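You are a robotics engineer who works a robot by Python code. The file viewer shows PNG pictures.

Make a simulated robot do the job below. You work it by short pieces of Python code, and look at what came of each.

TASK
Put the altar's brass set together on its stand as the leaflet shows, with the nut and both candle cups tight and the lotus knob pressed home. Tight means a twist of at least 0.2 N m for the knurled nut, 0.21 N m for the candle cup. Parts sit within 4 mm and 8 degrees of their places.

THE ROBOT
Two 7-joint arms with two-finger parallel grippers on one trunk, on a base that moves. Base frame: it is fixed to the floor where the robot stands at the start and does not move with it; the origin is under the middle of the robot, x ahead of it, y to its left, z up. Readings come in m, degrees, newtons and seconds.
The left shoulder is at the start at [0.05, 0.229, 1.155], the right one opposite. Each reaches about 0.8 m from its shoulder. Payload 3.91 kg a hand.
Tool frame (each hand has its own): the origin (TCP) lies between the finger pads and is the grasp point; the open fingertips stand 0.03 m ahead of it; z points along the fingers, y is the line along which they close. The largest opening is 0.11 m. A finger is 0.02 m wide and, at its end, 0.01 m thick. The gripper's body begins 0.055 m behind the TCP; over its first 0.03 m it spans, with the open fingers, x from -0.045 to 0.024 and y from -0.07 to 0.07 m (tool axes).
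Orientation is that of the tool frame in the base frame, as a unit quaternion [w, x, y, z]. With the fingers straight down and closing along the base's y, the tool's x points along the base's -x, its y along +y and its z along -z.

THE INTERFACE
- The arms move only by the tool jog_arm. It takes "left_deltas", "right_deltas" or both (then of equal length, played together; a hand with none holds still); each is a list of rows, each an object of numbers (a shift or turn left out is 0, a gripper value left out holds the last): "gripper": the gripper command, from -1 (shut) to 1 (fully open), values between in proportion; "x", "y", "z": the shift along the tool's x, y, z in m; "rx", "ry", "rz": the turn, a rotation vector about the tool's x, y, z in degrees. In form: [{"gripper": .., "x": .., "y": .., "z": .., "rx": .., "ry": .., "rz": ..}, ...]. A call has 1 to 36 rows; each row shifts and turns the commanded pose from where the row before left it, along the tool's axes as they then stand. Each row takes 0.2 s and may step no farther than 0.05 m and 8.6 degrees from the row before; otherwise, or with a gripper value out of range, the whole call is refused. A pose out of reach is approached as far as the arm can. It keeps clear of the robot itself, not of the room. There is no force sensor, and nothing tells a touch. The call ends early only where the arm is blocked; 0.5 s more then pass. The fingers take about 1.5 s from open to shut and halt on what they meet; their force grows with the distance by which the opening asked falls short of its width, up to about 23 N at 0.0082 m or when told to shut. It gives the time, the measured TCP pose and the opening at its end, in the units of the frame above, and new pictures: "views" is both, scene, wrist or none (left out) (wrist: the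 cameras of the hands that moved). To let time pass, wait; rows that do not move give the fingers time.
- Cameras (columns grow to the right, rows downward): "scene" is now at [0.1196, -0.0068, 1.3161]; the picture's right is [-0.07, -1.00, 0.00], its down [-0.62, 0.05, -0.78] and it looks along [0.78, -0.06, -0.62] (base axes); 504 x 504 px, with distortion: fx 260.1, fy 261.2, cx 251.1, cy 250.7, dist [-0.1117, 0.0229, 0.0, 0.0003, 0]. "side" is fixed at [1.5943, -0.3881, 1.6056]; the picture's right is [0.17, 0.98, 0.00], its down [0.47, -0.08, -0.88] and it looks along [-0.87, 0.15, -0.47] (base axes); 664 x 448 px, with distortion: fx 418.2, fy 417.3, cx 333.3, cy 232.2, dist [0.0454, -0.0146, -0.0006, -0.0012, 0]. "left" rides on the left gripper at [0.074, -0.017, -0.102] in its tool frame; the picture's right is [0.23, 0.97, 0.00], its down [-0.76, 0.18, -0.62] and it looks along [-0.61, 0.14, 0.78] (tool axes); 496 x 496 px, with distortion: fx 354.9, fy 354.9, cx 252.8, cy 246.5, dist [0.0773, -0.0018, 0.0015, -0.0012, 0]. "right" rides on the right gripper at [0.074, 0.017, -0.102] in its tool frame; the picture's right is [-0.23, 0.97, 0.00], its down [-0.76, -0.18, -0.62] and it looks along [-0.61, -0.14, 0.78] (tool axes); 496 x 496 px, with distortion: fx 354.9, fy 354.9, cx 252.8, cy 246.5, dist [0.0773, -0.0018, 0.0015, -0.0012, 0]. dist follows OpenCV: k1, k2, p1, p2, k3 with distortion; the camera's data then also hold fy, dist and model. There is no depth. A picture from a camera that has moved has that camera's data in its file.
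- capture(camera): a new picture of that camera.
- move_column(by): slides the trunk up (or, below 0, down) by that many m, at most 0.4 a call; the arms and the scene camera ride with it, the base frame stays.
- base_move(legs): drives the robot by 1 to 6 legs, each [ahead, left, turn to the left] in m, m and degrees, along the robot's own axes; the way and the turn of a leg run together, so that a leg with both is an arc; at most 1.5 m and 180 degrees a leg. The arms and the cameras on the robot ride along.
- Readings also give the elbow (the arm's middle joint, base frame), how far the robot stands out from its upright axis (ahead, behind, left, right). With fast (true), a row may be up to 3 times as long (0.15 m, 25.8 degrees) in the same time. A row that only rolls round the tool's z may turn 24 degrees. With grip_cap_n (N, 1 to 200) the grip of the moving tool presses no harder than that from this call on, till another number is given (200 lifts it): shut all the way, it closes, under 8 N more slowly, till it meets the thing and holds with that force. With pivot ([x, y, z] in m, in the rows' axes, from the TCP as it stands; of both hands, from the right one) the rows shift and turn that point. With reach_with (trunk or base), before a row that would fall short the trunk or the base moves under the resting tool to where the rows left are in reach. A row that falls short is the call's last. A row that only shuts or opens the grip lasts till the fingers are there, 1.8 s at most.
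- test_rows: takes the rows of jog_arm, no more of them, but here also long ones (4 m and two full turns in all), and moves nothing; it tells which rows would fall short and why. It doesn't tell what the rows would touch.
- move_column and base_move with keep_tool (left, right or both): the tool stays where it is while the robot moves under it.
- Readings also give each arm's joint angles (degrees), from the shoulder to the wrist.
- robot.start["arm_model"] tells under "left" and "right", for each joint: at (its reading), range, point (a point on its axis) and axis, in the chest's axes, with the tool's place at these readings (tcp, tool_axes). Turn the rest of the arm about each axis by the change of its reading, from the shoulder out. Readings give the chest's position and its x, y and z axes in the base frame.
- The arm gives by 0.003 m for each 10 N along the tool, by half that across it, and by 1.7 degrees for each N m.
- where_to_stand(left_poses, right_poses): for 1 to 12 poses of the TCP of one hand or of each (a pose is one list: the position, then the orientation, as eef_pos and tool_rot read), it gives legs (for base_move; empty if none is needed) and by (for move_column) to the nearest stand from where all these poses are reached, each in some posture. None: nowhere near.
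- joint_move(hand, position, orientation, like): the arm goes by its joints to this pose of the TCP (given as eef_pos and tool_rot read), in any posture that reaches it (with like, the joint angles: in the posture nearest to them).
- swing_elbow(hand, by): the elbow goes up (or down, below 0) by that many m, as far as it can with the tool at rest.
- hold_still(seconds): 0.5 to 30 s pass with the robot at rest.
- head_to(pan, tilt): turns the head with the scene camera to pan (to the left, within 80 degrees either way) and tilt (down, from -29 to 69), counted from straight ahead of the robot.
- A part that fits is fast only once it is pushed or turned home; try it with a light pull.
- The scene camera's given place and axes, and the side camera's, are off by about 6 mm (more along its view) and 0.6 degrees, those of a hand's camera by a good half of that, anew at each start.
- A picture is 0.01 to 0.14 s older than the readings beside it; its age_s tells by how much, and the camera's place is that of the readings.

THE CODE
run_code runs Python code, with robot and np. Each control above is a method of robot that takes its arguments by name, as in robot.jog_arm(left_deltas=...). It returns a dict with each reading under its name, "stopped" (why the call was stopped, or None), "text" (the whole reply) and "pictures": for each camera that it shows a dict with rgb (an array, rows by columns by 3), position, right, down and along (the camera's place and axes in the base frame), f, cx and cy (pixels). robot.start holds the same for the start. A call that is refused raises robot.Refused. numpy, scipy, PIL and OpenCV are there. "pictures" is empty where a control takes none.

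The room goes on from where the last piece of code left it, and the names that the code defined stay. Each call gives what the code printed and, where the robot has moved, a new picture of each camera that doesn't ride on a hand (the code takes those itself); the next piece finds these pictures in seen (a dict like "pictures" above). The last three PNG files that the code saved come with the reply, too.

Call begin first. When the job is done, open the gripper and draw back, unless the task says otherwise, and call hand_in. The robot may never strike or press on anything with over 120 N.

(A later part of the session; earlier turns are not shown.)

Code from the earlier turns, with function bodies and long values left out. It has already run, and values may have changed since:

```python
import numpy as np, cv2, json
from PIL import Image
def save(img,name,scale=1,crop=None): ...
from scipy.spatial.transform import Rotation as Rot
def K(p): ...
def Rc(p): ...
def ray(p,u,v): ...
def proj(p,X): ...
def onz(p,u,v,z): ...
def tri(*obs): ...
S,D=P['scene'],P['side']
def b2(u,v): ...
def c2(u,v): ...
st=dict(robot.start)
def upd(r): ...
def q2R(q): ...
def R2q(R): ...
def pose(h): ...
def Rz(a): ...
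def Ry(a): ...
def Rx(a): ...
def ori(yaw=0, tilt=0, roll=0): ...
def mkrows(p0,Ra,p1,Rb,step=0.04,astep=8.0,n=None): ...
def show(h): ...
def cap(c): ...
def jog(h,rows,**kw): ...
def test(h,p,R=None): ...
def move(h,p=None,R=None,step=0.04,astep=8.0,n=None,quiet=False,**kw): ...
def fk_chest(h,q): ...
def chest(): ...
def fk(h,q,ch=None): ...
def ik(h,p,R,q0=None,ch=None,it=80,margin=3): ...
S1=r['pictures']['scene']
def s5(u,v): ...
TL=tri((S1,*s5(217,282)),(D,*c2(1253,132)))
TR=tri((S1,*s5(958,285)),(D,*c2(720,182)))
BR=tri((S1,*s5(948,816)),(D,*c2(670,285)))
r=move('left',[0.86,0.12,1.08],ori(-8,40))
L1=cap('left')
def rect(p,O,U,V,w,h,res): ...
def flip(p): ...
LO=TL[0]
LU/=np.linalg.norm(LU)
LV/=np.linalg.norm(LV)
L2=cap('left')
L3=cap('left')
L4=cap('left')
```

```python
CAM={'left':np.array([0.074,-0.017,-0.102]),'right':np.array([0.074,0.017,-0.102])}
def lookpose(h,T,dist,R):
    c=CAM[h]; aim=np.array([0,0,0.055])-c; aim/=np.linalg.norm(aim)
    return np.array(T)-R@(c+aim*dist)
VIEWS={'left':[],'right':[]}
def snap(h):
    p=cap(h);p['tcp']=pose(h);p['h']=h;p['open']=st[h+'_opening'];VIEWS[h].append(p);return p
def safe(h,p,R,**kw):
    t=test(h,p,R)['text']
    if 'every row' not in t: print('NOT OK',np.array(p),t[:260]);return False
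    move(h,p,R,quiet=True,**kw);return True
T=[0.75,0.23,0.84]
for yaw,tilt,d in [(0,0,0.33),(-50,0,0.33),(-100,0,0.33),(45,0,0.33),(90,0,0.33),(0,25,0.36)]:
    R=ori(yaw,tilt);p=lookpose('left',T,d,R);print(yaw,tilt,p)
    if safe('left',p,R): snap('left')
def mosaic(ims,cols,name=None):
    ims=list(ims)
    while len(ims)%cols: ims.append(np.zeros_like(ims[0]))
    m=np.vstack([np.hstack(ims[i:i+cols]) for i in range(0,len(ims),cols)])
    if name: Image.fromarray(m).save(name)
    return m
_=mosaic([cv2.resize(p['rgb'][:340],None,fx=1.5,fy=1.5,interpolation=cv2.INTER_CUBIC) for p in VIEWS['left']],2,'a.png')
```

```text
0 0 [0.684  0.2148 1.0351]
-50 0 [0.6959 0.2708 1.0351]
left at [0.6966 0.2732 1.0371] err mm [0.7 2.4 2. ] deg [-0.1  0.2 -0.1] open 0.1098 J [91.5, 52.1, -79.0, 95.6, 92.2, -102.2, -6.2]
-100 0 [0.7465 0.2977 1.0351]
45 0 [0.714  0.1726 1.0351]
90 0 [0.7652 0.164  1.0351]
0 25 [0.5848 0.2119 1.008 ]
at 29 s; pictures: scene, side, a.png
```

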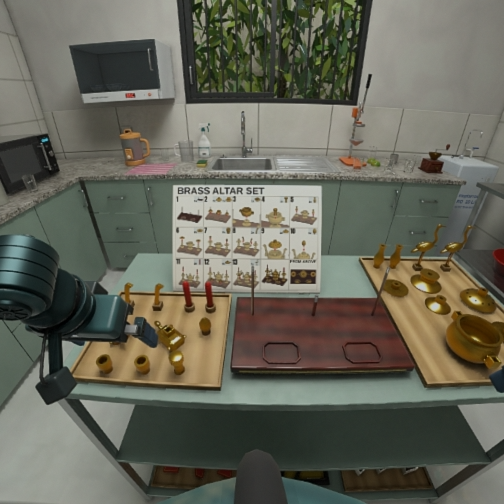

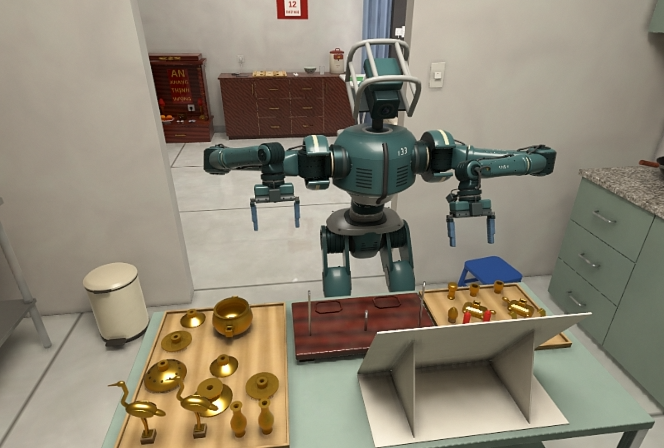

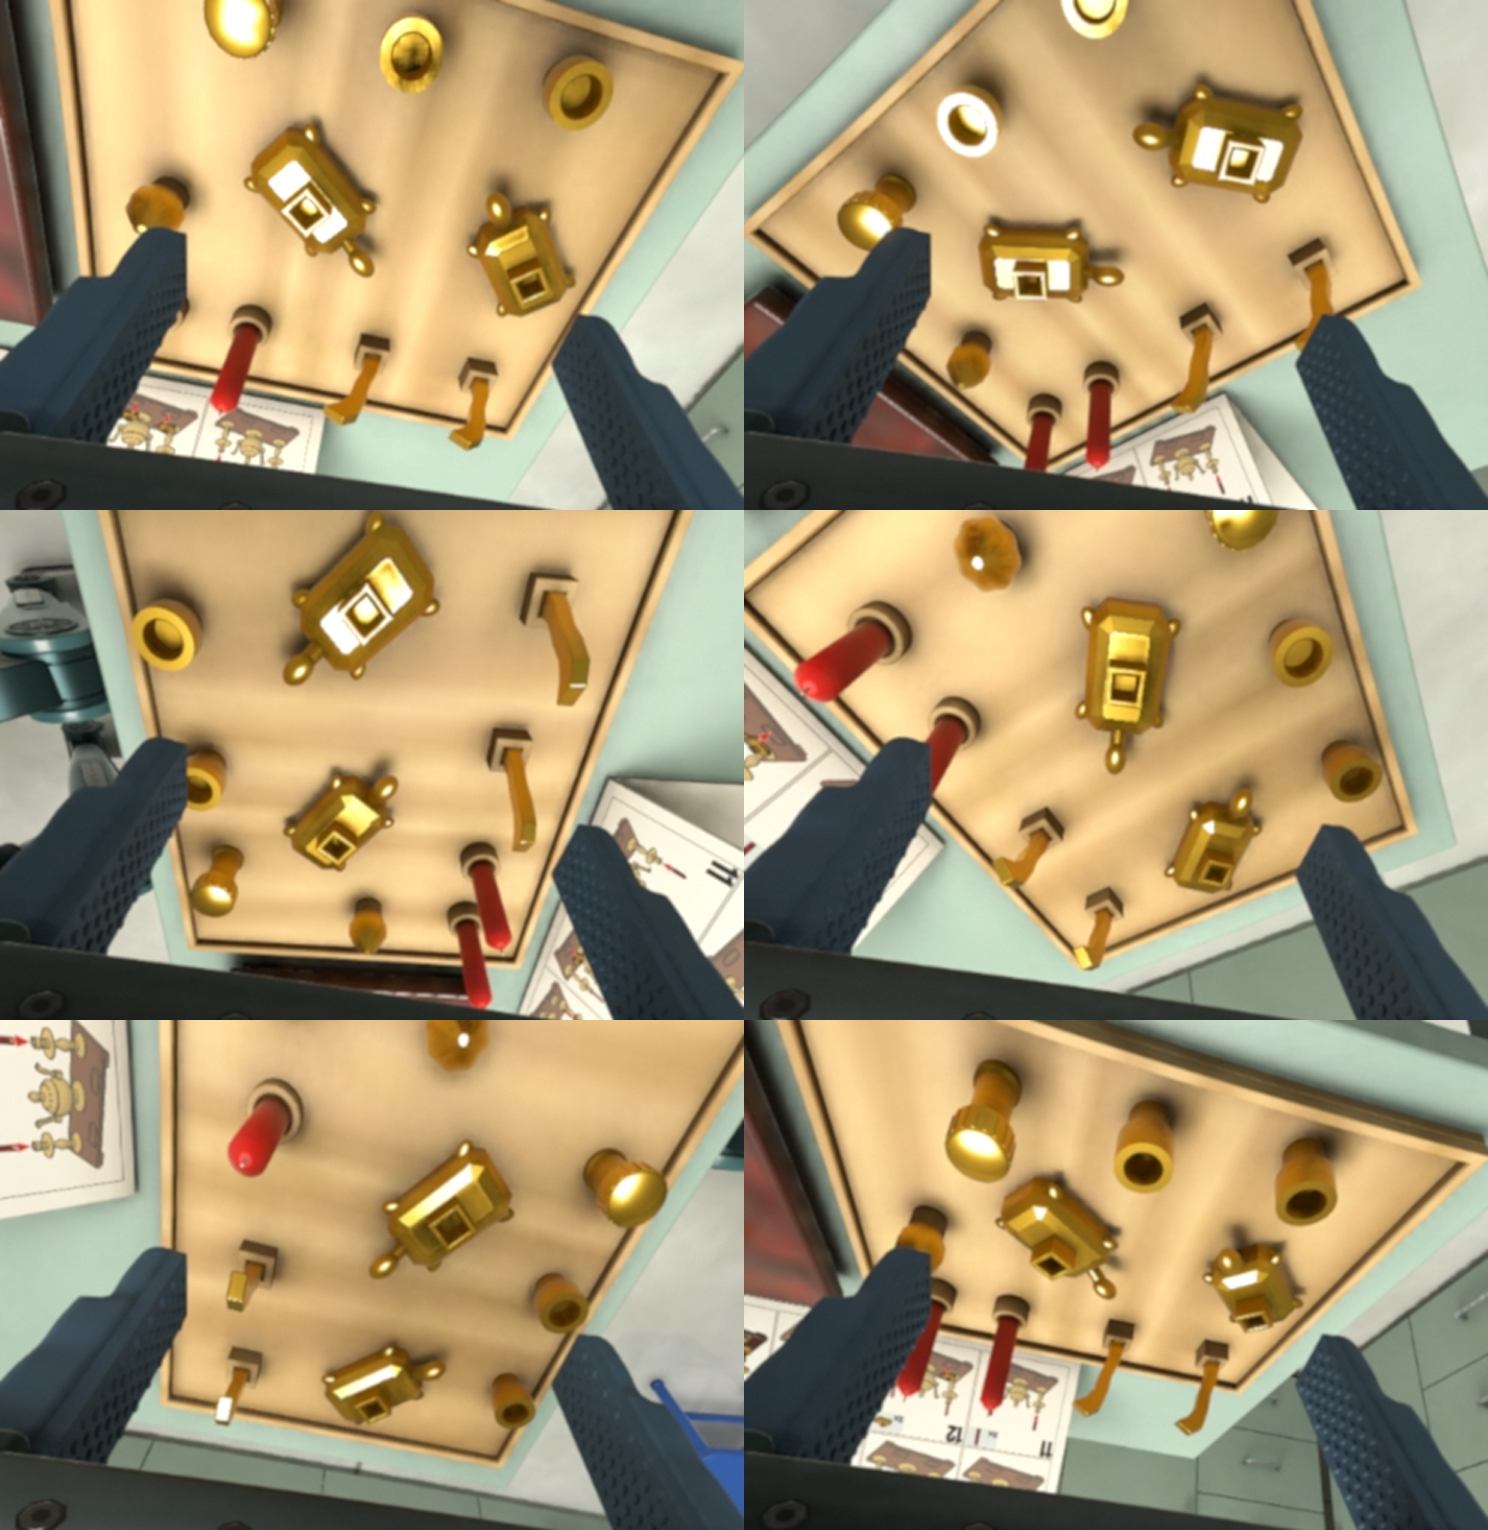

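```python
CAL={'left':[L1,L2,L3,L4],'right':[]}
LN=np.cross(LU,LV);LN*=-np.sign(LN[0]);print(LN)
def lp(u,v):return LO+u*LU+v*LV
move('left',[0.72,0.15,1.1],ori(0,30),quiet=True)
for tilt,yaw,roll,d,uv in [(45,0,0,0.33,(0.12,0.15)),(50,0,45,0.32,(0.13,0.14)),(50,0,95,0.32,(0.13,0.14)),(50,-10,140,0.32,(0.15,0.14)),(60,-10,170,0.3,(0.15,0.12)),(60,-20,100,0.27,(0.15,0.1)),(45,-20,20,0.27,(0.15,0.09)),(45,-10,-50,0.3,(0.15,0.12)),(55,0,-95,0.32,(0.13,0.12)),(55,0,-60,0.4,(0.13,0.12)),(25,0,0,0.27,(0.1,0.1))]:
    R=ori(yaw,tilt,roll);p=lookpose('left',lp(*uv),d,R);print(tilt,yaw,roll,p,'gap',round((p-LO)@LN,3))
    if p[2]>1.02 and safe('left',p,R): CAL['left'].append(snap('left'))
_=mosaic([p['rgb'][:340] for p in CAL['left']],4,'a.png')
```

```text
[-0.8681  0.0141  0.4962]
45 0 0 [0.7883 0.0792 1.0501] gap 0.205
50 0 45 [0.8007 0.118  1.046 ] gap 0.193
50 0 95 [0.8296 0.1471 1.0805] gap 0.186
left at [0.8326 0.1479 1.0805] err mm [3.  0.8 0. ] deg [-0.3  0.2 -0.3] open 0.1098 J [112.0, 35.0, -110.2, 97.8, 58.4, -59.8, -19.2]
50 -10 140 [0.8701 0.1347 1.1166] gap 0.168
60 -10 170 [0.8726 0.1062 1.1127] gap 0.164
60 -20 100 [0.8958 0.1456 1.0711] gap 0.123
45 -20 20 [0.8829 0.1133 1.0817] gap 0.139
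45 -10 -50 [0.8447 0.0401 1.0864] gap 0.174
55 0 -95 [0.8465 0.024  1.1077] gap 0.183
55 0 -60 [ 0.7598 -0.0095  1.1094] gap 0.258
25 0 0 [0.9016 0.105  1.1128] gap 0.138
left at [0.9036 0.1032 1.111 ] err mm [ 2.  -1.8 -1.8] deg [-0.2  0.2 -0.3] open 0.1098 J [99.7, 7.6, -80.9, 40.9, 75.2, -83.2, 32.8]
at 51 s; pictures: scene, side, a.png
```

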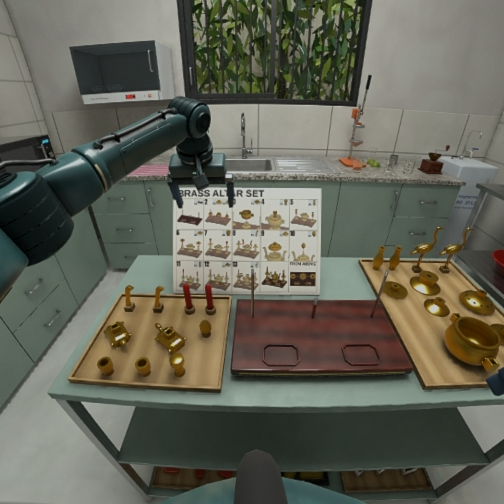

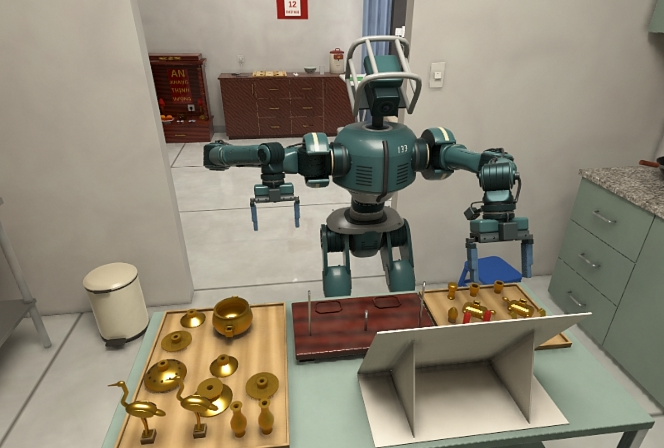

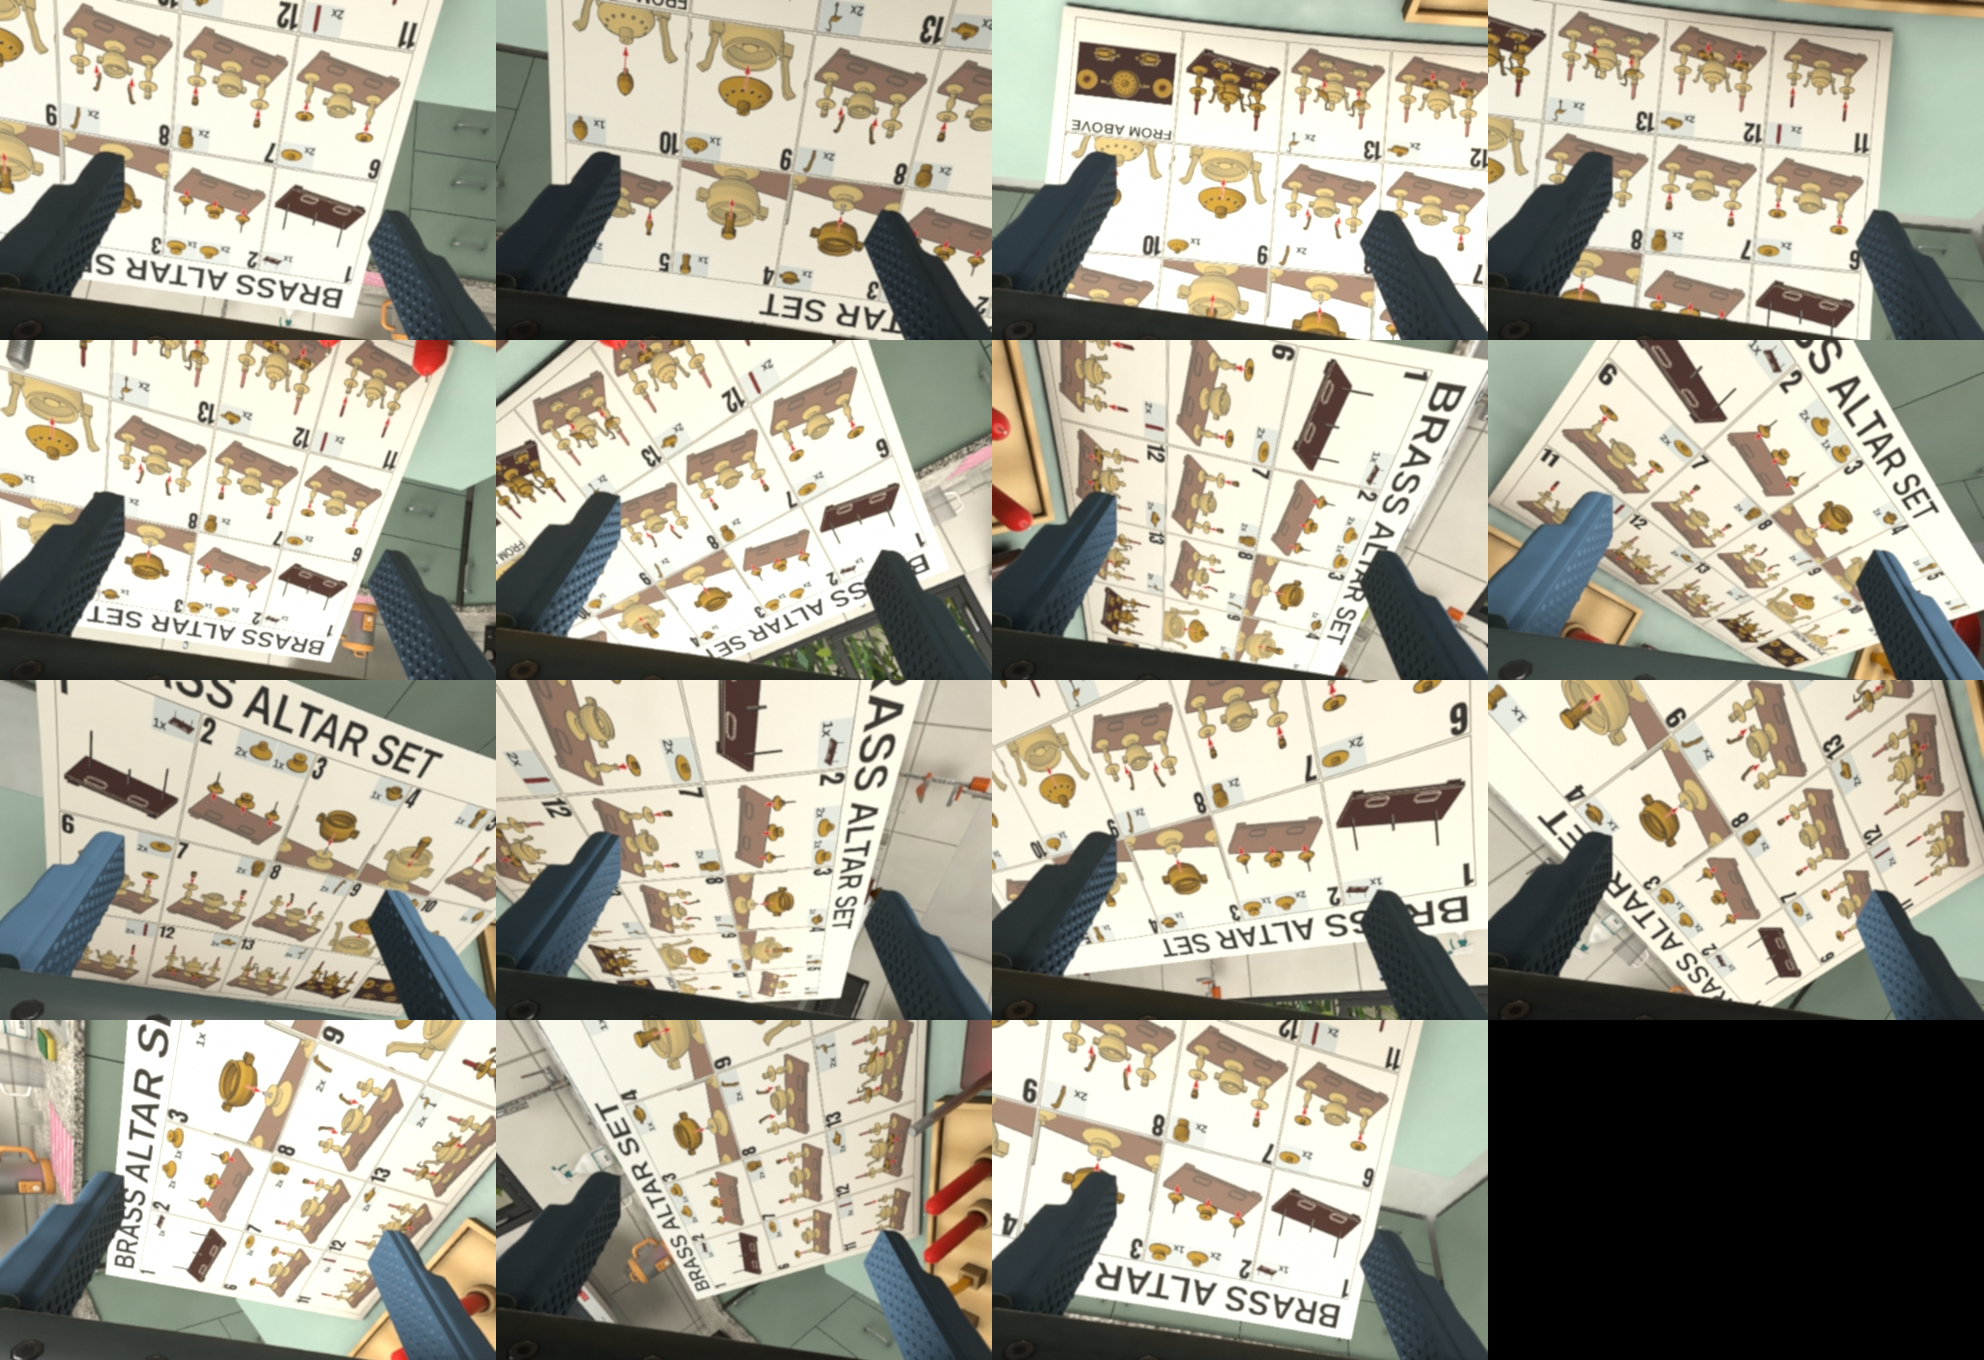

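```python
from scipy.optimize import least_squares
def handmask(h):
    m=np.full((496,496),255,np.uint8)
    polyL=[np.array([[0,225],[85,140],[135,140],[135,220],[80,275],[400,320],[358,240],[375,200],[410,200],[496,300],[496,496],[0,496]])]
    if h=='right': polyL=[np.array([[0,300],[95,198],[130,198],[148,240],[110,320],[420,275],[372,200],[372,140],[415,140],[496,205],[496,496],[0,496]])]
    cv2.fillPoly(m,polyL,0);return m
def feats(p,h):
    res=0.0005;w,hh=0.42,0.30
    uu,vv=np.meshgrid(np.arange(int(w/res))*res,np.arange(int(hh/res))*res)
    X=LO+uu[...,None]*LU+vv[...,None]*LV
    Xc=(X.reshape(-1,3)-p['position'])@Rc(p);ok=(Xc[:,2]>0.02)&(np.hypot(Xc[:,0],Xc[:,1])<1.1*Xc[:,2])
    m=proj(p,X.reshape(-1,3));m[~ok]=-10;m=m.reshape(uu.shape+(2,)).astype(np.float32)
    g=cv2.remap(cv2.cvtColor(p['rgb'],cv2.COLOR_RGB2GRAY),m[...,0],m[...,1],cv2.INTER_CUBIC)
    mk=cv2.erode(cv2.remap(handmask(h),m[...,0],m[...,1],cv2.INTER_NEAREST),np.ones((21,21)))
    kp,de=cv2.SIFT_create(1500).detectAndCompute(g,mk)
    uv=np.array([k.pt for k in kp]);px=proj(p,LO+uv[:,:1]*res*LU+uv[:,1:]*res*LV)
    n=cv2.undistortPointsIter(px[:,None,:],K(p),np.array(p['dist'],float),None,None,(3,100,1e-9))[:,0]
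    return uv*res,de,np.c_[n,np.ones(len(n))]
def matches(F):
    M=[];bf=cv2.BFMatcher()
    for i in range(len(F)):
        for j in range(i+1,len(F)):
            m=[(a.queryIdx,a.trainIdx) for a,b in bf.knnMatch(F[i][1],F[j][1],k=2) if a.distance<0.75*b.distance and np.linalg.norm(F[i][0][a.queryIdx]-F[j][0][a.trainIdx])<0.03]
            if len(m)<15:continue
            m=np.array(m);H,inl=cv2.findHomography(F[i][0][m[:,0]],F[j][0][m[:,1]],cv2.RANSAC,0.0005)
            m=m[inl[:,0]>0]
            if len(m)>=15:
                m=m[np.random.permutation(len(m))[:40]];M.append((i,j,F[i][2][m[:,0]],F[j][2][m[:,1]]))
    return M
def calib(V,hs,sp=0.0005,sa=0.001):
    F=[feats(p,h) for p,h in zip(V,hs)];M=matches(F);n=len(V);print(len(M),'pairs')
    def cams(x):
        o=[]
        for k,p in enumerate(V):
            c=x[0:6] if hs[k]=='left' else x[6:12];d=x[15+6*k:21+6*k];R=Rc(p)
            o.append((p['position']+R@c[:3]+d[:3],Rot.from_rotvec(d[3:]).as_matrix()@R@Rot.from_rotvec(c[3:]).as_matrix()))
        return o
    def res(x):
        C=cams(x);N=LN+x[12]*LU+x[13]*LV;O=lp(.2,.15)+x[14]*LN;r=[]
        for i,j,a,b in M:
            da=a@C[i][1].T;db=b@C[j][1].T
            A=C[i][0]+da*(((O-C[i][0])@N)/(da@N))[:,None];B=C[j][0]+db*(((O-C[j][0])@N)/(db@N))[:,None]
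            r+= [(A-B)@LU/0.0005,(A-B)@LV/0.0005]
        d=x[15:].reshape(n,6)
        return np.concatenate(r+[d[:,:3].ravel()/sp,d[:,3:].ravel()/sa,x[:12]/0.02])
    s=least_squares(res,np.zeros(15+6*n),x_scale=0.001);x=s.x
    cov=np.linalg.inv(s.jac.T@s.jac);sd=np.sqrt(np.diag(cov))
    print('rms mm',np.sqrt(np.mean(s.fun[:-6*n-12]**2))*.5)
    for o in (0,6):print('t mm',x[o:o+3]*1e3,'+-',sd[o:o+3]*1e3,'r deg',np.degrees(x[o+3:o+6]),'+-',np.degrees(sd[o+3:o+6]))
    print('plane',x[12:15]);d=x[15:].reshape(n,6);print(np.c_[d[:,:3]*1e3,np.degrees(d[:,3:])].round(2))
    return x
xc=calib(CAL['left'],['left']*len(CAL['left']))
for p in CAL['left'][4:]:
    t,R=p['tcp'];print(R.T@(p['position']-t),np.degrees(Rot.from_matrix(R.T@Rc(p)).as_rotvec()))
```

```text
105 pairs
rms mm 0.1716714123876301
t mm [-1.4085 -3.7083 -3.8151] +- [0.2097 0.3716 0.7333] r deg [-0.0171  0.0007  0.291 ] +- [0.0209 0.0415 0.06  ]
t mm [-0. -0. -0.] +- [20. 20. 20.] r deg [-0.  0.  0.] +- [1.1459 1.1459 1.1459]
plane [-0.0112 -0.0049  0.0043]
[[ 0.27 -1.02  0.08  0.02  0.04 -0.14]
 [-0.62  1.14 -0.31 -0.05  0.02  0.06]
 [ 0.76 -0.05 -0.96  0.05 -0.04 -0.06]
 [ 0.98  1.91  0.4  -0.04 -0.06  0.11]
 [ 0.94  0.59  0.05  0.09  0.04  0.02]
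 [ 0.1  -0.53 -0.24 -0.    0.02 -0.03]
 [ 0.31 -0.26  0.5   0.02 -0.07  0.01]
 [-1.63  0.63  0.34  0.09 -0.02  0.01]
 [ 0.17 -0.01  0.61 -0.03  0.01 -0.01]
 [ 0.21 -0.37 -0.56 -0.01  0.02 -0.08]
 [-0.85 -0.24  0.03 -0.07  0.01  0.04]
 [-0.97 -0.36  0.29 -0.06 -0.04  0.05]
 [-0.27 -1.02  0.5   0.02  0.02 -0.05]
 [ 0.83  0.31  0.16  0.03  0.04  0.04]
 [-0.23 -0.74 -0.89 -0.07  0.07 -0.  ]]
[ 0.0756 -0.0181 -0.103 ] [-32.5889 -25.7439  73.6337]
[ 0.0758 -0.017  -0.101 ] [-32.4233 -25.9558  73.7214]
[ 0.0733 -0.0193 -0.1035] [-32.4044 -25.5966  73.7618]
[ 0.0742 -0.0166 -0.1003] [-32.5379 -25.8477  73.7905]
[ 0.0725 -0.0185 -0.1017] [-32.5232 -25.8657  73.7868]
[ 0.0745 -0.0176 -0.1039] [-32.5422 -25.7602  73.8005]
[ 0.0747 -0.0183 -0.1017] [-32.4209 -25.6231  73.7859]
[ 0.0731 -0.0166 -0.101 ] [-32.447  -25.7596  73.9131]
[ 0.0728 -0.0154 -0.1016] [-32.4493 -25.9188  73.6584]
[ 0.0756 -0.0163 -0.1023] [-32.4081 -25.8275  73.6753]
[ 0.0749 -0.0167 -0.1035] [-32.4732 -25.8055  73.8081]
at 51 s; pictures: none, as the robot has not moved
```

```python
def gray(p):return cv2.cvtColor(p['rgb'],cv2.COLOR_RGB2GRAY)
ref=cap('left');pts0=cv2.goodFeaturesToTrack(gray(ref),100,0.05,8,mask=cv2.erode(handmask('left'),np.ones((25,25))))
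def flow(p):
    q,s,e=cv2.calcOpticalFlowPyrLK(gray(ref),gray(p),pts0,None);return np.median((q-pts0)[s[:,0]>0,0],0)
T_=[];C_=[];F_=[]
for i in range(8):
    jog('left',[{'z':-0.02}] if i%2==0 else [{'y':0.02}]);jog('left',[{'z':0.02}] if i%2==0 else [{'y':-0.02}])
    p=cap('left');t,R=pose('left');f=fk('left',st['left_joint angles'])[0]
    T_.append(t);C_.append(p['position']);F_.append(f)
    print(t,p['position'],f,flow(p).round(2),st['chest position'],st['left_joint angles'],st['t'])
print(np.std(T_,0),np.std(C_,0),np.std(F_,0))
for i in range(3):
    upd(robot.hold_still(seconds=0.5));p=cap('left');print(pose('left')[0],p['position'],flow(p))
for i in range(3):
    jog('left',[{}]);p=cap('left');print(pose('left')[0],p['position'],flow(p))
```

```text
[0.9044 0.1048 1.1117] [0.7936 0.0873 1.1732] [0.9041 0.1052 1.1117] [-2.61 -3.16] [0.2149, 0.0001, 1.1563] [99.5, 7.4, -80.2, 40.2, 74.4, -83.2, 32.4] 52.5
[0.9052 0.1048 1.1117] [0.7932 0.086  1.1718] [0.9055 0.1031 1.1123] [ 0.28 -3.56] [0.215, 0.0, 1.1563] [100.2, 6.9, -82.0, 39.3, 76.1, -82.4, 32.2] 54.5
[0.9051 0.1034 1.1127] [0.7943 0.0867 1.173 ] [0.9046 0.1029 1.1128] [ 0.44 -3.47] [0.2148, 0.0001, 1.1563] [100.0, 6.9, -81.3, 39.5, 75.4, -82.8, 32.3] 56.6
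[0.9052 0.1038 1.1137] [0.7947 0.0866 1.1734] [0.9049 0.1045 1.1134] [ 0.11 -4.46] [0.2149, 0.0003, 1.1563] [99.8, 7.0, -80.5, 39.5, 74.7, -83.1, 32.2] 57.8
[0.9051 0.1029 1.1109] [0.794  0.0849 1.1724] [0.9043 0.1013 1.1105] [ 0.88 -0.47] [0.2153, -0.0017, 1.1543] [100.6, 7.3, -83.2, 40.1, 77.2, -82.2, 32.9] 59.0
[0.9058 0.1049 1.1097] [0.7937 0.0859 1.1697] [0.9051 0.1022 1.11  ] [-1.41 -0.64] [0.2154, -0.0012, 1.1543] [100.3, 7.1, -82.4, 39.7, 76.4, -82.4, 32.5] 60.2
[0.9047 0.104  1.111 ] [0.7937 0.086  1.1719] [0.904  0.1015 1.1107] [ 0.19 -0.66] [0.2152, -0.0016, 1.1543] [100.1, 7.2, -81.7, 40.1, 75.7, -82.8, 32.7] 61.6
[0.9032 0.1026 1.1107] [0.7927 0.0856 1.1715] [0.9032 0.1001 1.1124] [ 1.46 -0.81] [0.2154, -0.0014, 1.1543] [100.0, 7.2, -80.9, 40.5, 75.0, -83.2, 33.0] 62.9
[0.0007 0.0008 0.0012] [0.0006 0.0007 0.0011] [0.0007 0.0016 0.0012]
[0.9032 0.1024 1.1106] [0.7926 0.0854 1.1714] [ 1.5556 -0.6832]
[0.9032 0.1024 1.1106] [0.7926 0.0854 1.1714] [ 1.5547 -0.6904]
[0.9032 0.1024 1.1106] [0.7927 0.0855 1.1714] [ 1.4885 -0.7612]
[0.9032 0.1024 1.1106] [0.7927 0.0855 1.1714] [ 1.5004 -0.7811]
[0.9032 0.1024 1.1106] [0.7926 0.0854 1.1714] [ 1.5388 -0.7519]
[0.9032 0.1024 1.1106] [0.7926 0.0854 1.1714] [ 1.5847 -0.7316]
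at 65 s; pictures: scene, side
```

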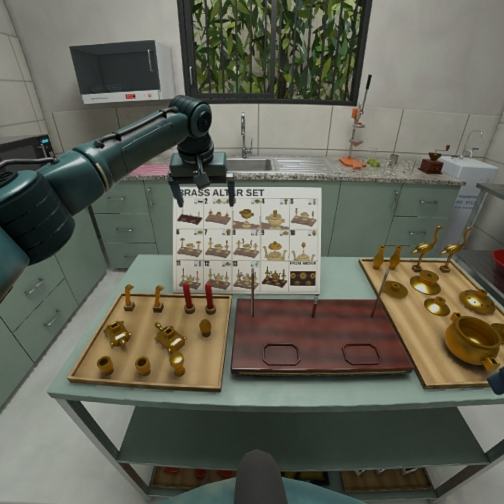

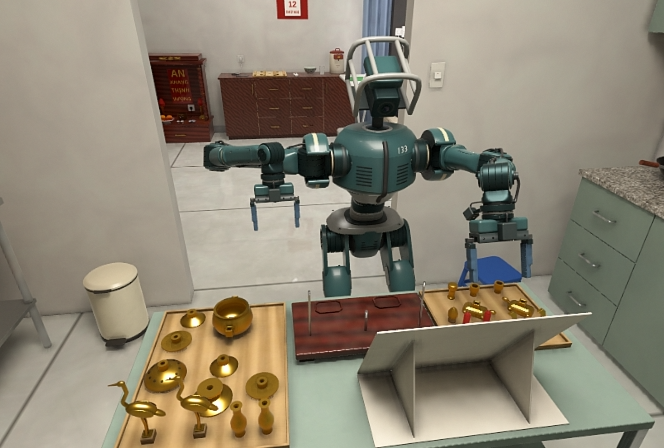

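```python
move('left',[0.55,0.36,1.1],ori(0,15),quiet=True)
move('right',[0.56,-0.36,1.12],ori(0,15))
q=st['right_joint angles'];like=[q[0],q[1],q[2],q[3],q[4]+180,-q[5],q[6]+180];print(like)
try:
    r=upd(robot.joint_move(hand='right',position=[0.56,-0.36,1.12],orientation=R2q(ori(0,15)),like=like));print(r['text'])
except robot.Refused as e: print('refused',e)
```

```text
left at [0.5519 0.3626 1.102 ] err mm [1.9 2.6 2. ] deg [-0.3  0.1 -0.4] open 0.1098 J [101.0, 88.7, -71.2, 127.9, 99.5, -101.5, 40.0]
right at [ 0.5584 -0.3599  1.1186] err mm [-1.6  0.1 -1.4] deg [-0.   0.4  0.1] open 0.1101 J [93.2, 85.0, -61.0, 125.6, -80.5, 104.8, -138.5]
[93.2, 85.0, -61.0, 125.6, 99.5, -104.8, 41.5]
t: 74.6
left_eef_pos: [0.5521, 0.3624, 1.102]
left_tool_rot: [0.129, 0.002, 0.992, -0.002]
left_opening: 0.1098
left_joint angles: [98.1, 89.0, -69.7, 128.4, 98.7, -100.5, 40.0]
left_elbow: [0.2886, 0.5375, 1.1713]
right_eef_pos: [0.5604, -0.3593, 1.1214]
right_tool_rot: [0.13, -0.001, 0.992, 0.001]
right_opening: 0.1101
right_joint angles: [81.6, 84.6, -49.5, 125.7, 98.6, -105.1, 41.3]
right_elbow: [0.3114, -0.5373, 1.1652]
trunk travel left (down, up): [-0.375, 0.128]
robot x, y, heading: [0.2169, 0.0, -0.1]
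stands out: [0.374, 0.295, 0.601, 0.601]
chest position: [0.215, 0.0007, 1.1604]
chest axes: [[1.0, -0.0009, 0.0001], [0.0009, 1.0, 0.0], [-0.0001, 0.0, 1.0]]
head pan, tilt: [-0.1, 32.1]
at 75 s; pictures: scene, side
```

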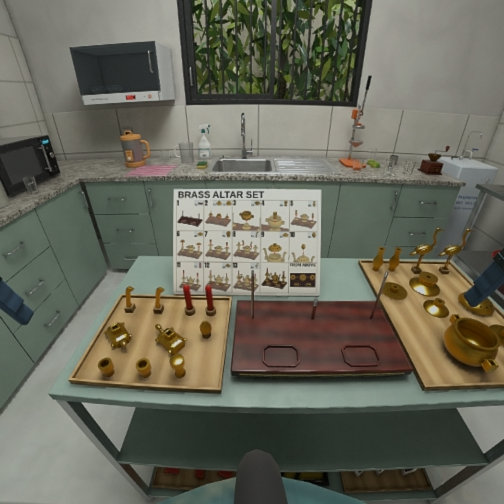

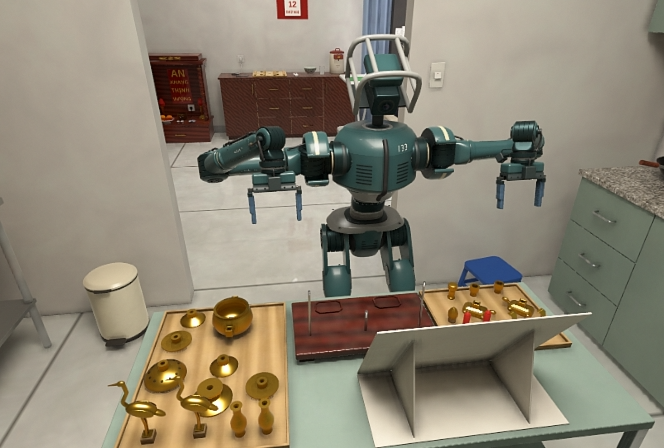

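```python
move('right',[0.72,-0.15,1.12],ori(0,30),quiet=True)
for tilt,yaw,roll,d,uv in [(45,0,0,0.33,(0.30,0.11)),(45,0,-45,0.32,(0.29,0.11)),(50,0,-95,0.32,(0.29,0.13)),(50,10,-140,0.32,(0.27,0.14)),(60,10,-170,0.3,(0.27,0.12)),(55,20,-100,0.27,(0.27,0.08)),(45,20,-20,0.27,(0.27,0.08)),(45,10,50,0.3,(0.27,0.12)),(55,0,95,0.32,(0.29,0.12)),(55,0,130,0.3,(0.29,0.12)),(55,0,60,0.4,(0.29,0.12)),(25,0,0,0.27,(0.3,0.1)),(18,0,0,0.24,(0.33,0.2))]:
    R=ori(yaw,tilt,roll);p=lookpose('right',lp(*uv),d,R);print(tilt,yaw,roll,p,'gap',round((p-LO)@LN,3))
    if p[2]>1.035 and safe('right',p,R): CAL['right'].append(snap('right'))
_=mosaic([p['rgb'][:340] for p in CAL['right']],4,'a.png')
xc=calib(CAL['left']+CAL['right'],['left']*len(CAL['left'])+['right']*len(CAL['right']),sp=0.0008,sa=0.001)
```

```text
right at [ 0.72   -0.1495  1.1166] err mm [ 0.   0.5 -3.4] deg [-0.2 -0.  -0.3] open 0.1101 J [90.4, 38.4, -67.6, 108.7, 68.9, -100.0, 64.0]
45 0 0 [ 0.806  -0.0705  1.0861] gap 0.206
right at [ 0.8021 -0.0715  1.0872] err mm [-3.9 -1.   1.1] deg [-0.1 -0.   0.2] open 0.1101 J [86.9, 24.6, -74.8, 96.2, 46.6, -87.0, 66.5]
45 0 -45 [ 0.8212 -0.1093  1.0884] gap 0.193
right at [ 0.8258 -0.1103  1.0893] err mm [ 4.6 -1.   0.9] deg [ 0.2  0.  -0.1] open 0.1101 J [92.3, 30.0, -81.6, 93.7, 52.4, -78.9, 19.7]
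50 0 -95 [ 0.8327 -0.1384  1.0903] gap 0.184
50 10 -140 [ 0.8687 -0.1259  1.1175] gap 0.166
60 10 -170 [ 0.8712 -0.0975  1.1136] gap 0.162
55 20 -100 [ 0.9104 -0.1346  1.0999] gap 0.121
45 20 -20 [ 0.8864 -0.1045  1.0912] gap 0.138
45 10 50 [ 0.8432 -0.0314  1.0872] gap 0.175
55 0 95 [ 0.8446 -0.0153  1.1088] gap 0.184
55 0 130 [ 0.8731 -0.0427  1.1183] gap 0.164
55 0 60 [0.7578 0.0183 1.1105] gap 0.261
right at [0.7548 0.0204 1.1091] err mm [-3.   2.1 -1.4] deg [-0.3 -0.4  0.2] open 0.1101 J [72.9, 5.6, -60.4, 100.6, 18.6, -104.0, 123.0]
25 0 0 [ 0.8992 -0.0763  1.1143] gap 0.139
right at [ 0.9    -0.0795  1.1143] err mm [ 0.8 -3.2  0. ] deg [ 0.   0.2 -0.1] open 0.1101 J [93.6, 1.2, -58.7, 38.1, 53.3, -90.6, 30.8]
18 0 0 [ 0.8839 -0.1093  1.0168] gap 0.103
351 pairs
rms mm 0.17749425798704316
t mm [-1.9197 -4.5358 -1.4477] +- [0.2471 0.4578 0.912 ] r deg [-0.0017  0.0028  0.2806] +- [0.0183 0.0301 0.0418]
t mm [ 0.7064 -4.484  -2.6217] +- [0.2585 0.5188 0.9143] r deg [-0.288   0.3235 -0.0437] +- [0.0189 0.0333 0.0408]
plane [-0.0108 -0.0047  0.0025]
[[ 0.35 -1.73  0.22  0.02  0.05 -0.13]
 [-0.68  1.13 -0.04 -0.08 -0.01  0.03]
 [ 1.28 -0.24 -0.19  0.04 -0.07 -0.08]
 [ 1.66  1.32  1.14 -0.07 -0.06  0.09]
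 [ 1.04 -0.1   0.2   0.08  0.06 -0.  ]
 [ 0.3  -1.15 -0.17 -0.   -0.   -0.02]
 [ 0.86 -1.22  1.01  0.02 -0.07  0.04]
 [-1.1  -0.37  0.91  0.08 -0.06  0.  ]
 [ 0.46 -1.35  1.07 -0.02  0.01 -0.01]
 [ 0.64 -0.72 -0.19 -0.01  0.03 -0.07]
 [-0.65 -0.41  0.1  -0.07  0.02  0.05]
 [-1.14 -1.37  0.13 -0.05 -0.04  0.04]
 [-0.2  -2.69  0.39  0.    0.05 -0.05]
 [ 0.98 -1.12 -0.21  0.03  0.07  0.06]
 [-0.   -1.57 -0.52 -0.08  0.06 -0.01]
 [ 0.71  0.68 -0.54  0.02 -0.02 -0.05]
 [-0.31  0.51 -0.39 -0.02  0.04 -0.01]
 [-0.34  1.81 -0.31  0.15 -0.06  0.  ]
 [-0.26  1.28 -0.09 -0.04  0.01 -0.04]
 [ 0.1   0.09  0.01 -0.04 -0.02  0.07]
 [-0.53  0.41 -0.77 -0.04  0.05  0.03]
 [-0.4   0.44  0.18  0.06 -0.01 -0.01]
 [-0.22  0.41 -0.57  0.01  0.09  0.09]
 [-0.05  1.37 -1.01  0.01 -0.04 -0.04]
 [-1.95  2.34 -0.5   0.05 -0.01  0.02]
 [ 0.11  0.5  -0.27 -0.04 -0.02 -0.03]
 [-0.65  1.74  0.41 -0.04  0.03  0.08]]
at 100 s; pictures: scene, side, a.png
```

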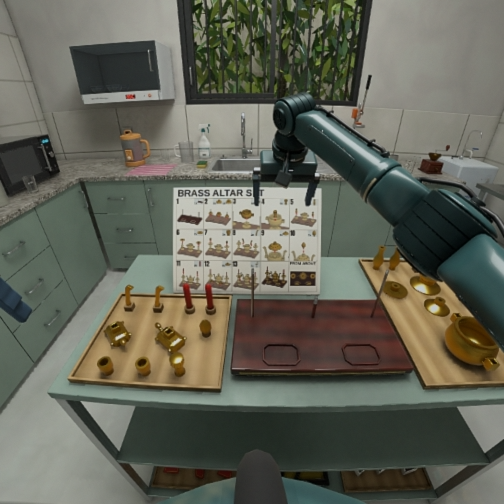

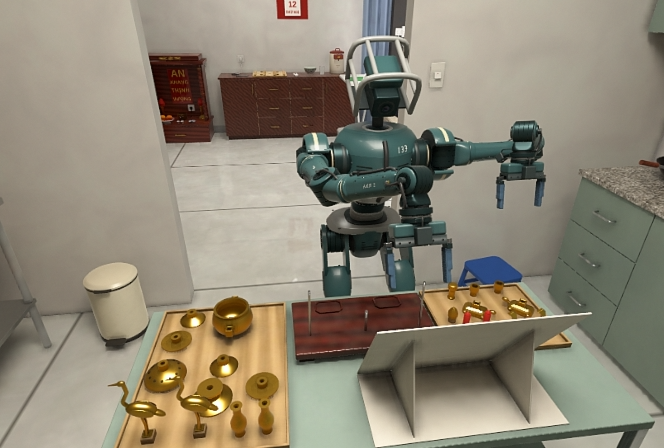

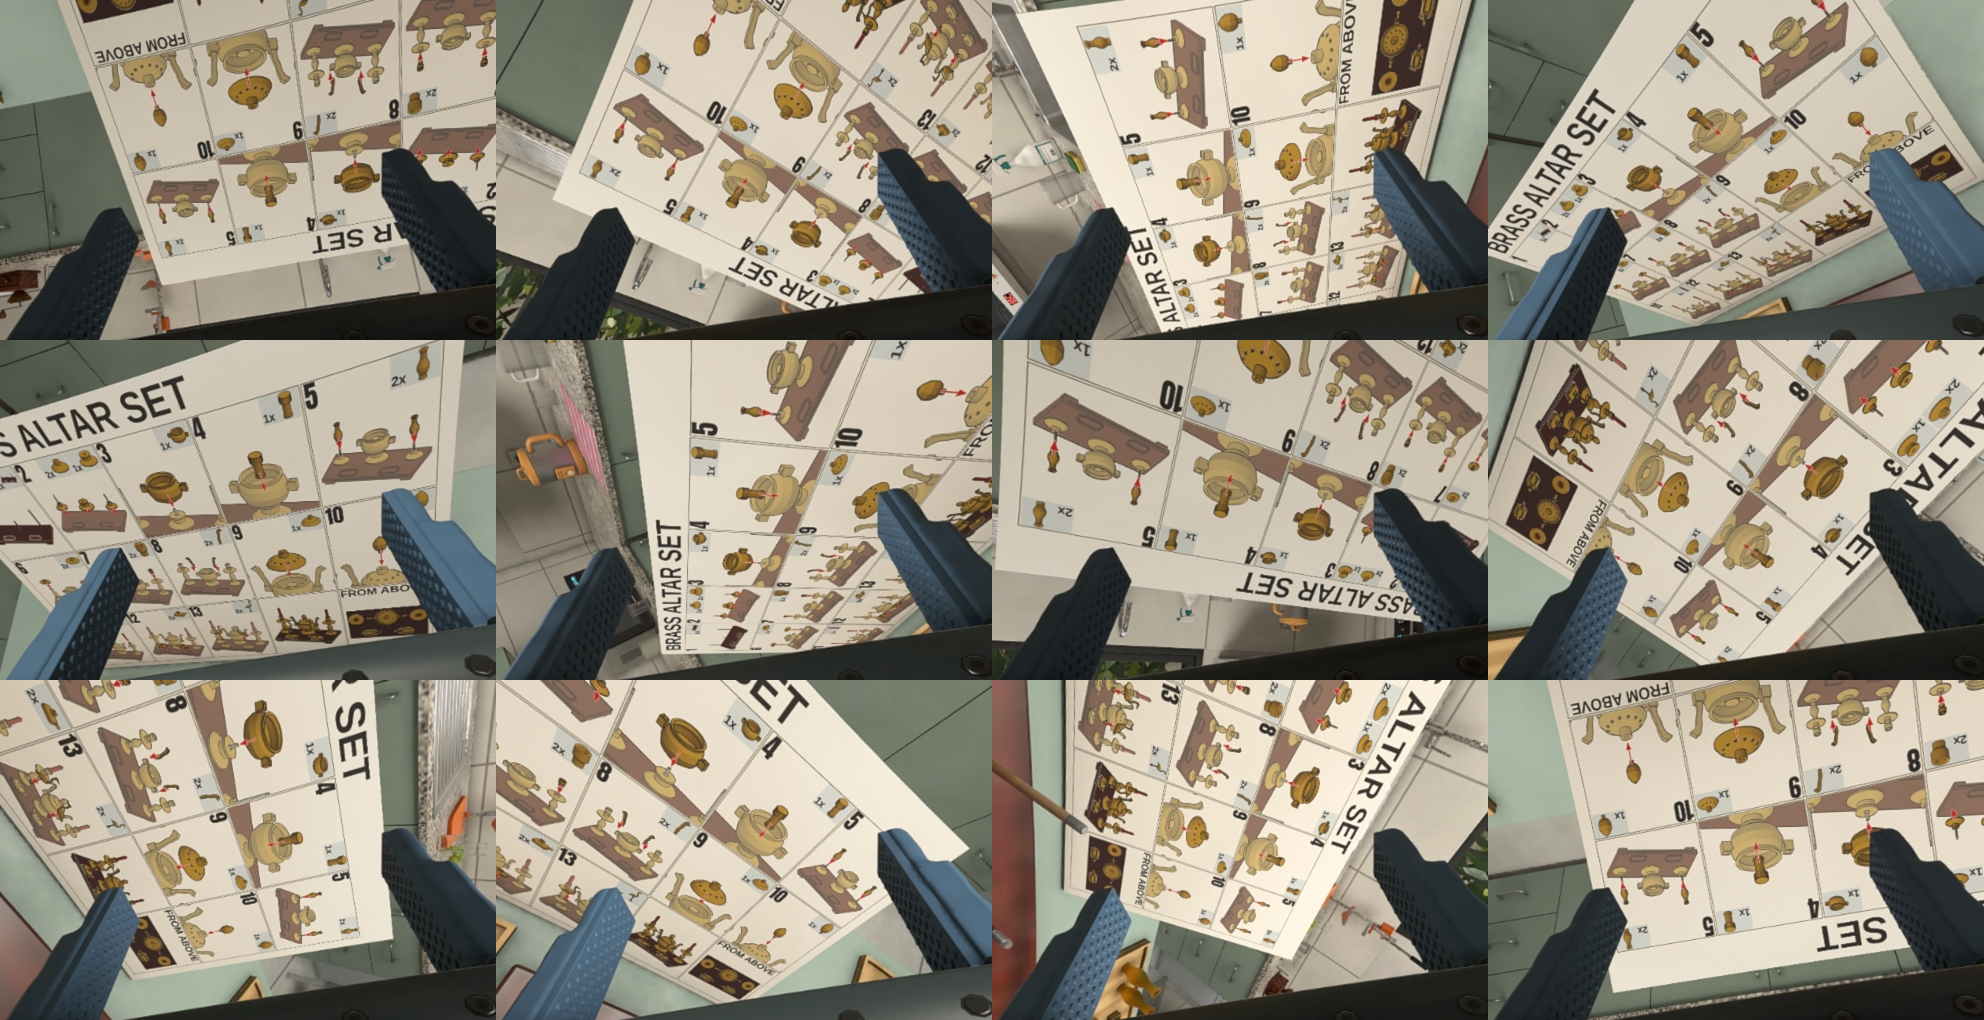

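```python
COR={'left':xc[0:6].copy(),'right':xc[6:12].copy()}
NOM={}
for h in ('left','right'):
    NOM[h]=(CAM[h].copy(),Rot.from_matrix([p['tcp'][1].T@Rc(p) for p in CAL[h] if 'tcp' in p]).mean().as_matrix())
    print(h,np.mean([p['tcp'][1].T@(p['position']-p['tcp'][0]) for p in CAL[h] if 'tcp' in p],0))
def setcam(p,t,R):
    q=dict(p);q['position']=np.array(t);q['right'],q['down'],q['along']=R.T;return q
def toolcam(h):
    t,R=NOM[h];c=COR[h];return t+R@c[:3],R@Rot.from_rotvec(c[3:]).as_matrix()
def intool(p):
    return setcam(p,*toolcam(p['h']))
def tcp_of(p):
    # mean of the TCP reading and of the TCP implied by the camera reading
    h=p['h'];t,R=NOM[h];R2=Rc(p)@R.T;Rm=Rot.from_matrix([R2,p['tcp'][1]]).mean().as_matrix()
    return 0.5*(p['tcp'][0]+p['position']-Rm@t),Rm
def fix(p):
    if p.get('fixed'):return p
    tt,RR=tcp_of(p);t,R=toolcam(p['h']);q=setcam(p,tt+RR@t,RR@R);q['fixed']=True;q['T']=(tt,RR);return q
def draw(p,scale=2,crop=(0,0,496,340),pts=(),lines=(),grid=0):
    a=cv2.resize(p['rgb'][crop[1]:crop[3],crop[0]:crop[2]],None,fx=scale,fy=scale,interpolation=cv2.INTER_CUBIC).copy()
    f=lambda u:(np.array(u)-crop[:2]+0.5)*scale-0.5
    for L in lines:
        u=f(np.atleast_2d(proj(p,L)));cv2.polylines(a,[np.round(u*8).astype(np.int32)],False,(0,255,255),1,cv2.LINE_AA,3)
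    for X in pts:
        u=f(proj(p,X));cv2.drawMarker(a,tuple(int(round(x)) for x in u),(255,0,255),cv2.MARKER_CROSS,9,1)
    if grid:
        for x in range(-(-crop[0]//grid)*grid,crop[2],grid):
            xx=int(round((x-crop[0]+.5)*scale-.5));cv2.line(a,(xx,0),(xx,8),(255,255,255),1);cv2.putText(a,str(x),(xx-10,20),0,0.38,(0,255,0),1)
        for y in range(-(-crop[1]//grid)*grid,crop[3],grid):
            yy=int(round((y-crop[1]+.5)*scale-.5));cv2.line(a,(0,yy),(8,yy),(255,255,255),1);cv2.putText(a,str(y),(10,yy+4),0,0.38,(0,255,0),1)
    return a
def fingerlines(o): return [np.array([[0.01,s*o/2,-0.03],[0.01,s*o/2,0.03],[-0.01,s*o/2,0.03],[-0.01,s*o/2,-0.03]]) for s in(1,-1)]
_=mosaic([draw(intool(CAL[h][-2]),3,(0,120,496,340),lines=fingerlines(0.11)) for h in('left','right')],1,'b.png')
STV=[]
move('right',[0.76,-0.15,1.12],ori(0,10),quiet=True)
for T,yaw,tilt,d in [((0.76,-0.15,0.88),0,0,0.33),((0.76,-0.15,0.88),85,0,0.33),((0.76,-0.15,0.88),-85,0,0.33),((0.74,-0.15,0.88),0,20,0.36),((0.77,-0.25,0.92),-30,20,0.3),((0.77,-0.05,0.92),30,20,0.3)]:
    R=ori(yaw,tilt);p=lookpose('right',T,d,R);print(p)
    if p[2]>1.035 and safe('right',p,R): STV.append(fix(snap('right')))
_=mosaic([draw(p,2,grid=20) for p in STV],2,'a.png')
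```

```text
left [ 0.0743 -0.0173 -0.1021]
right [ 0.0737  0.017  -0.102 ]
[ 0.694  -0.1348  1.0751]
[ 0.7391 -0.2145  1.0751]
right at [ 0.7351 -0.2134  1.0742] err mm [-4.   1.1 -0.9] deg [-0.1  0.4  0.1] open 0.1101 J [95.7, 38.0, -78.5, 82.7, 93.0, -105.7, -39.5]
[ 0.7694 -0.0829  1.0751]
right at [ 0.7708 -0.08    1.0755] err mm [1.4 2.9 0.4] deg [-0.2 -0.2 -0.2] open 0.1101 J [98.2, 15.4, -83.0, 64.5, 93.1, -101.6, 135.2]
[ 0.59   -0.1319  1.0618]
[ 0.683  -0.1856  1.0597]
[ 0.6707 -0.0932  1.0597]
at 115 s; pictures: scene, side, b.png
```

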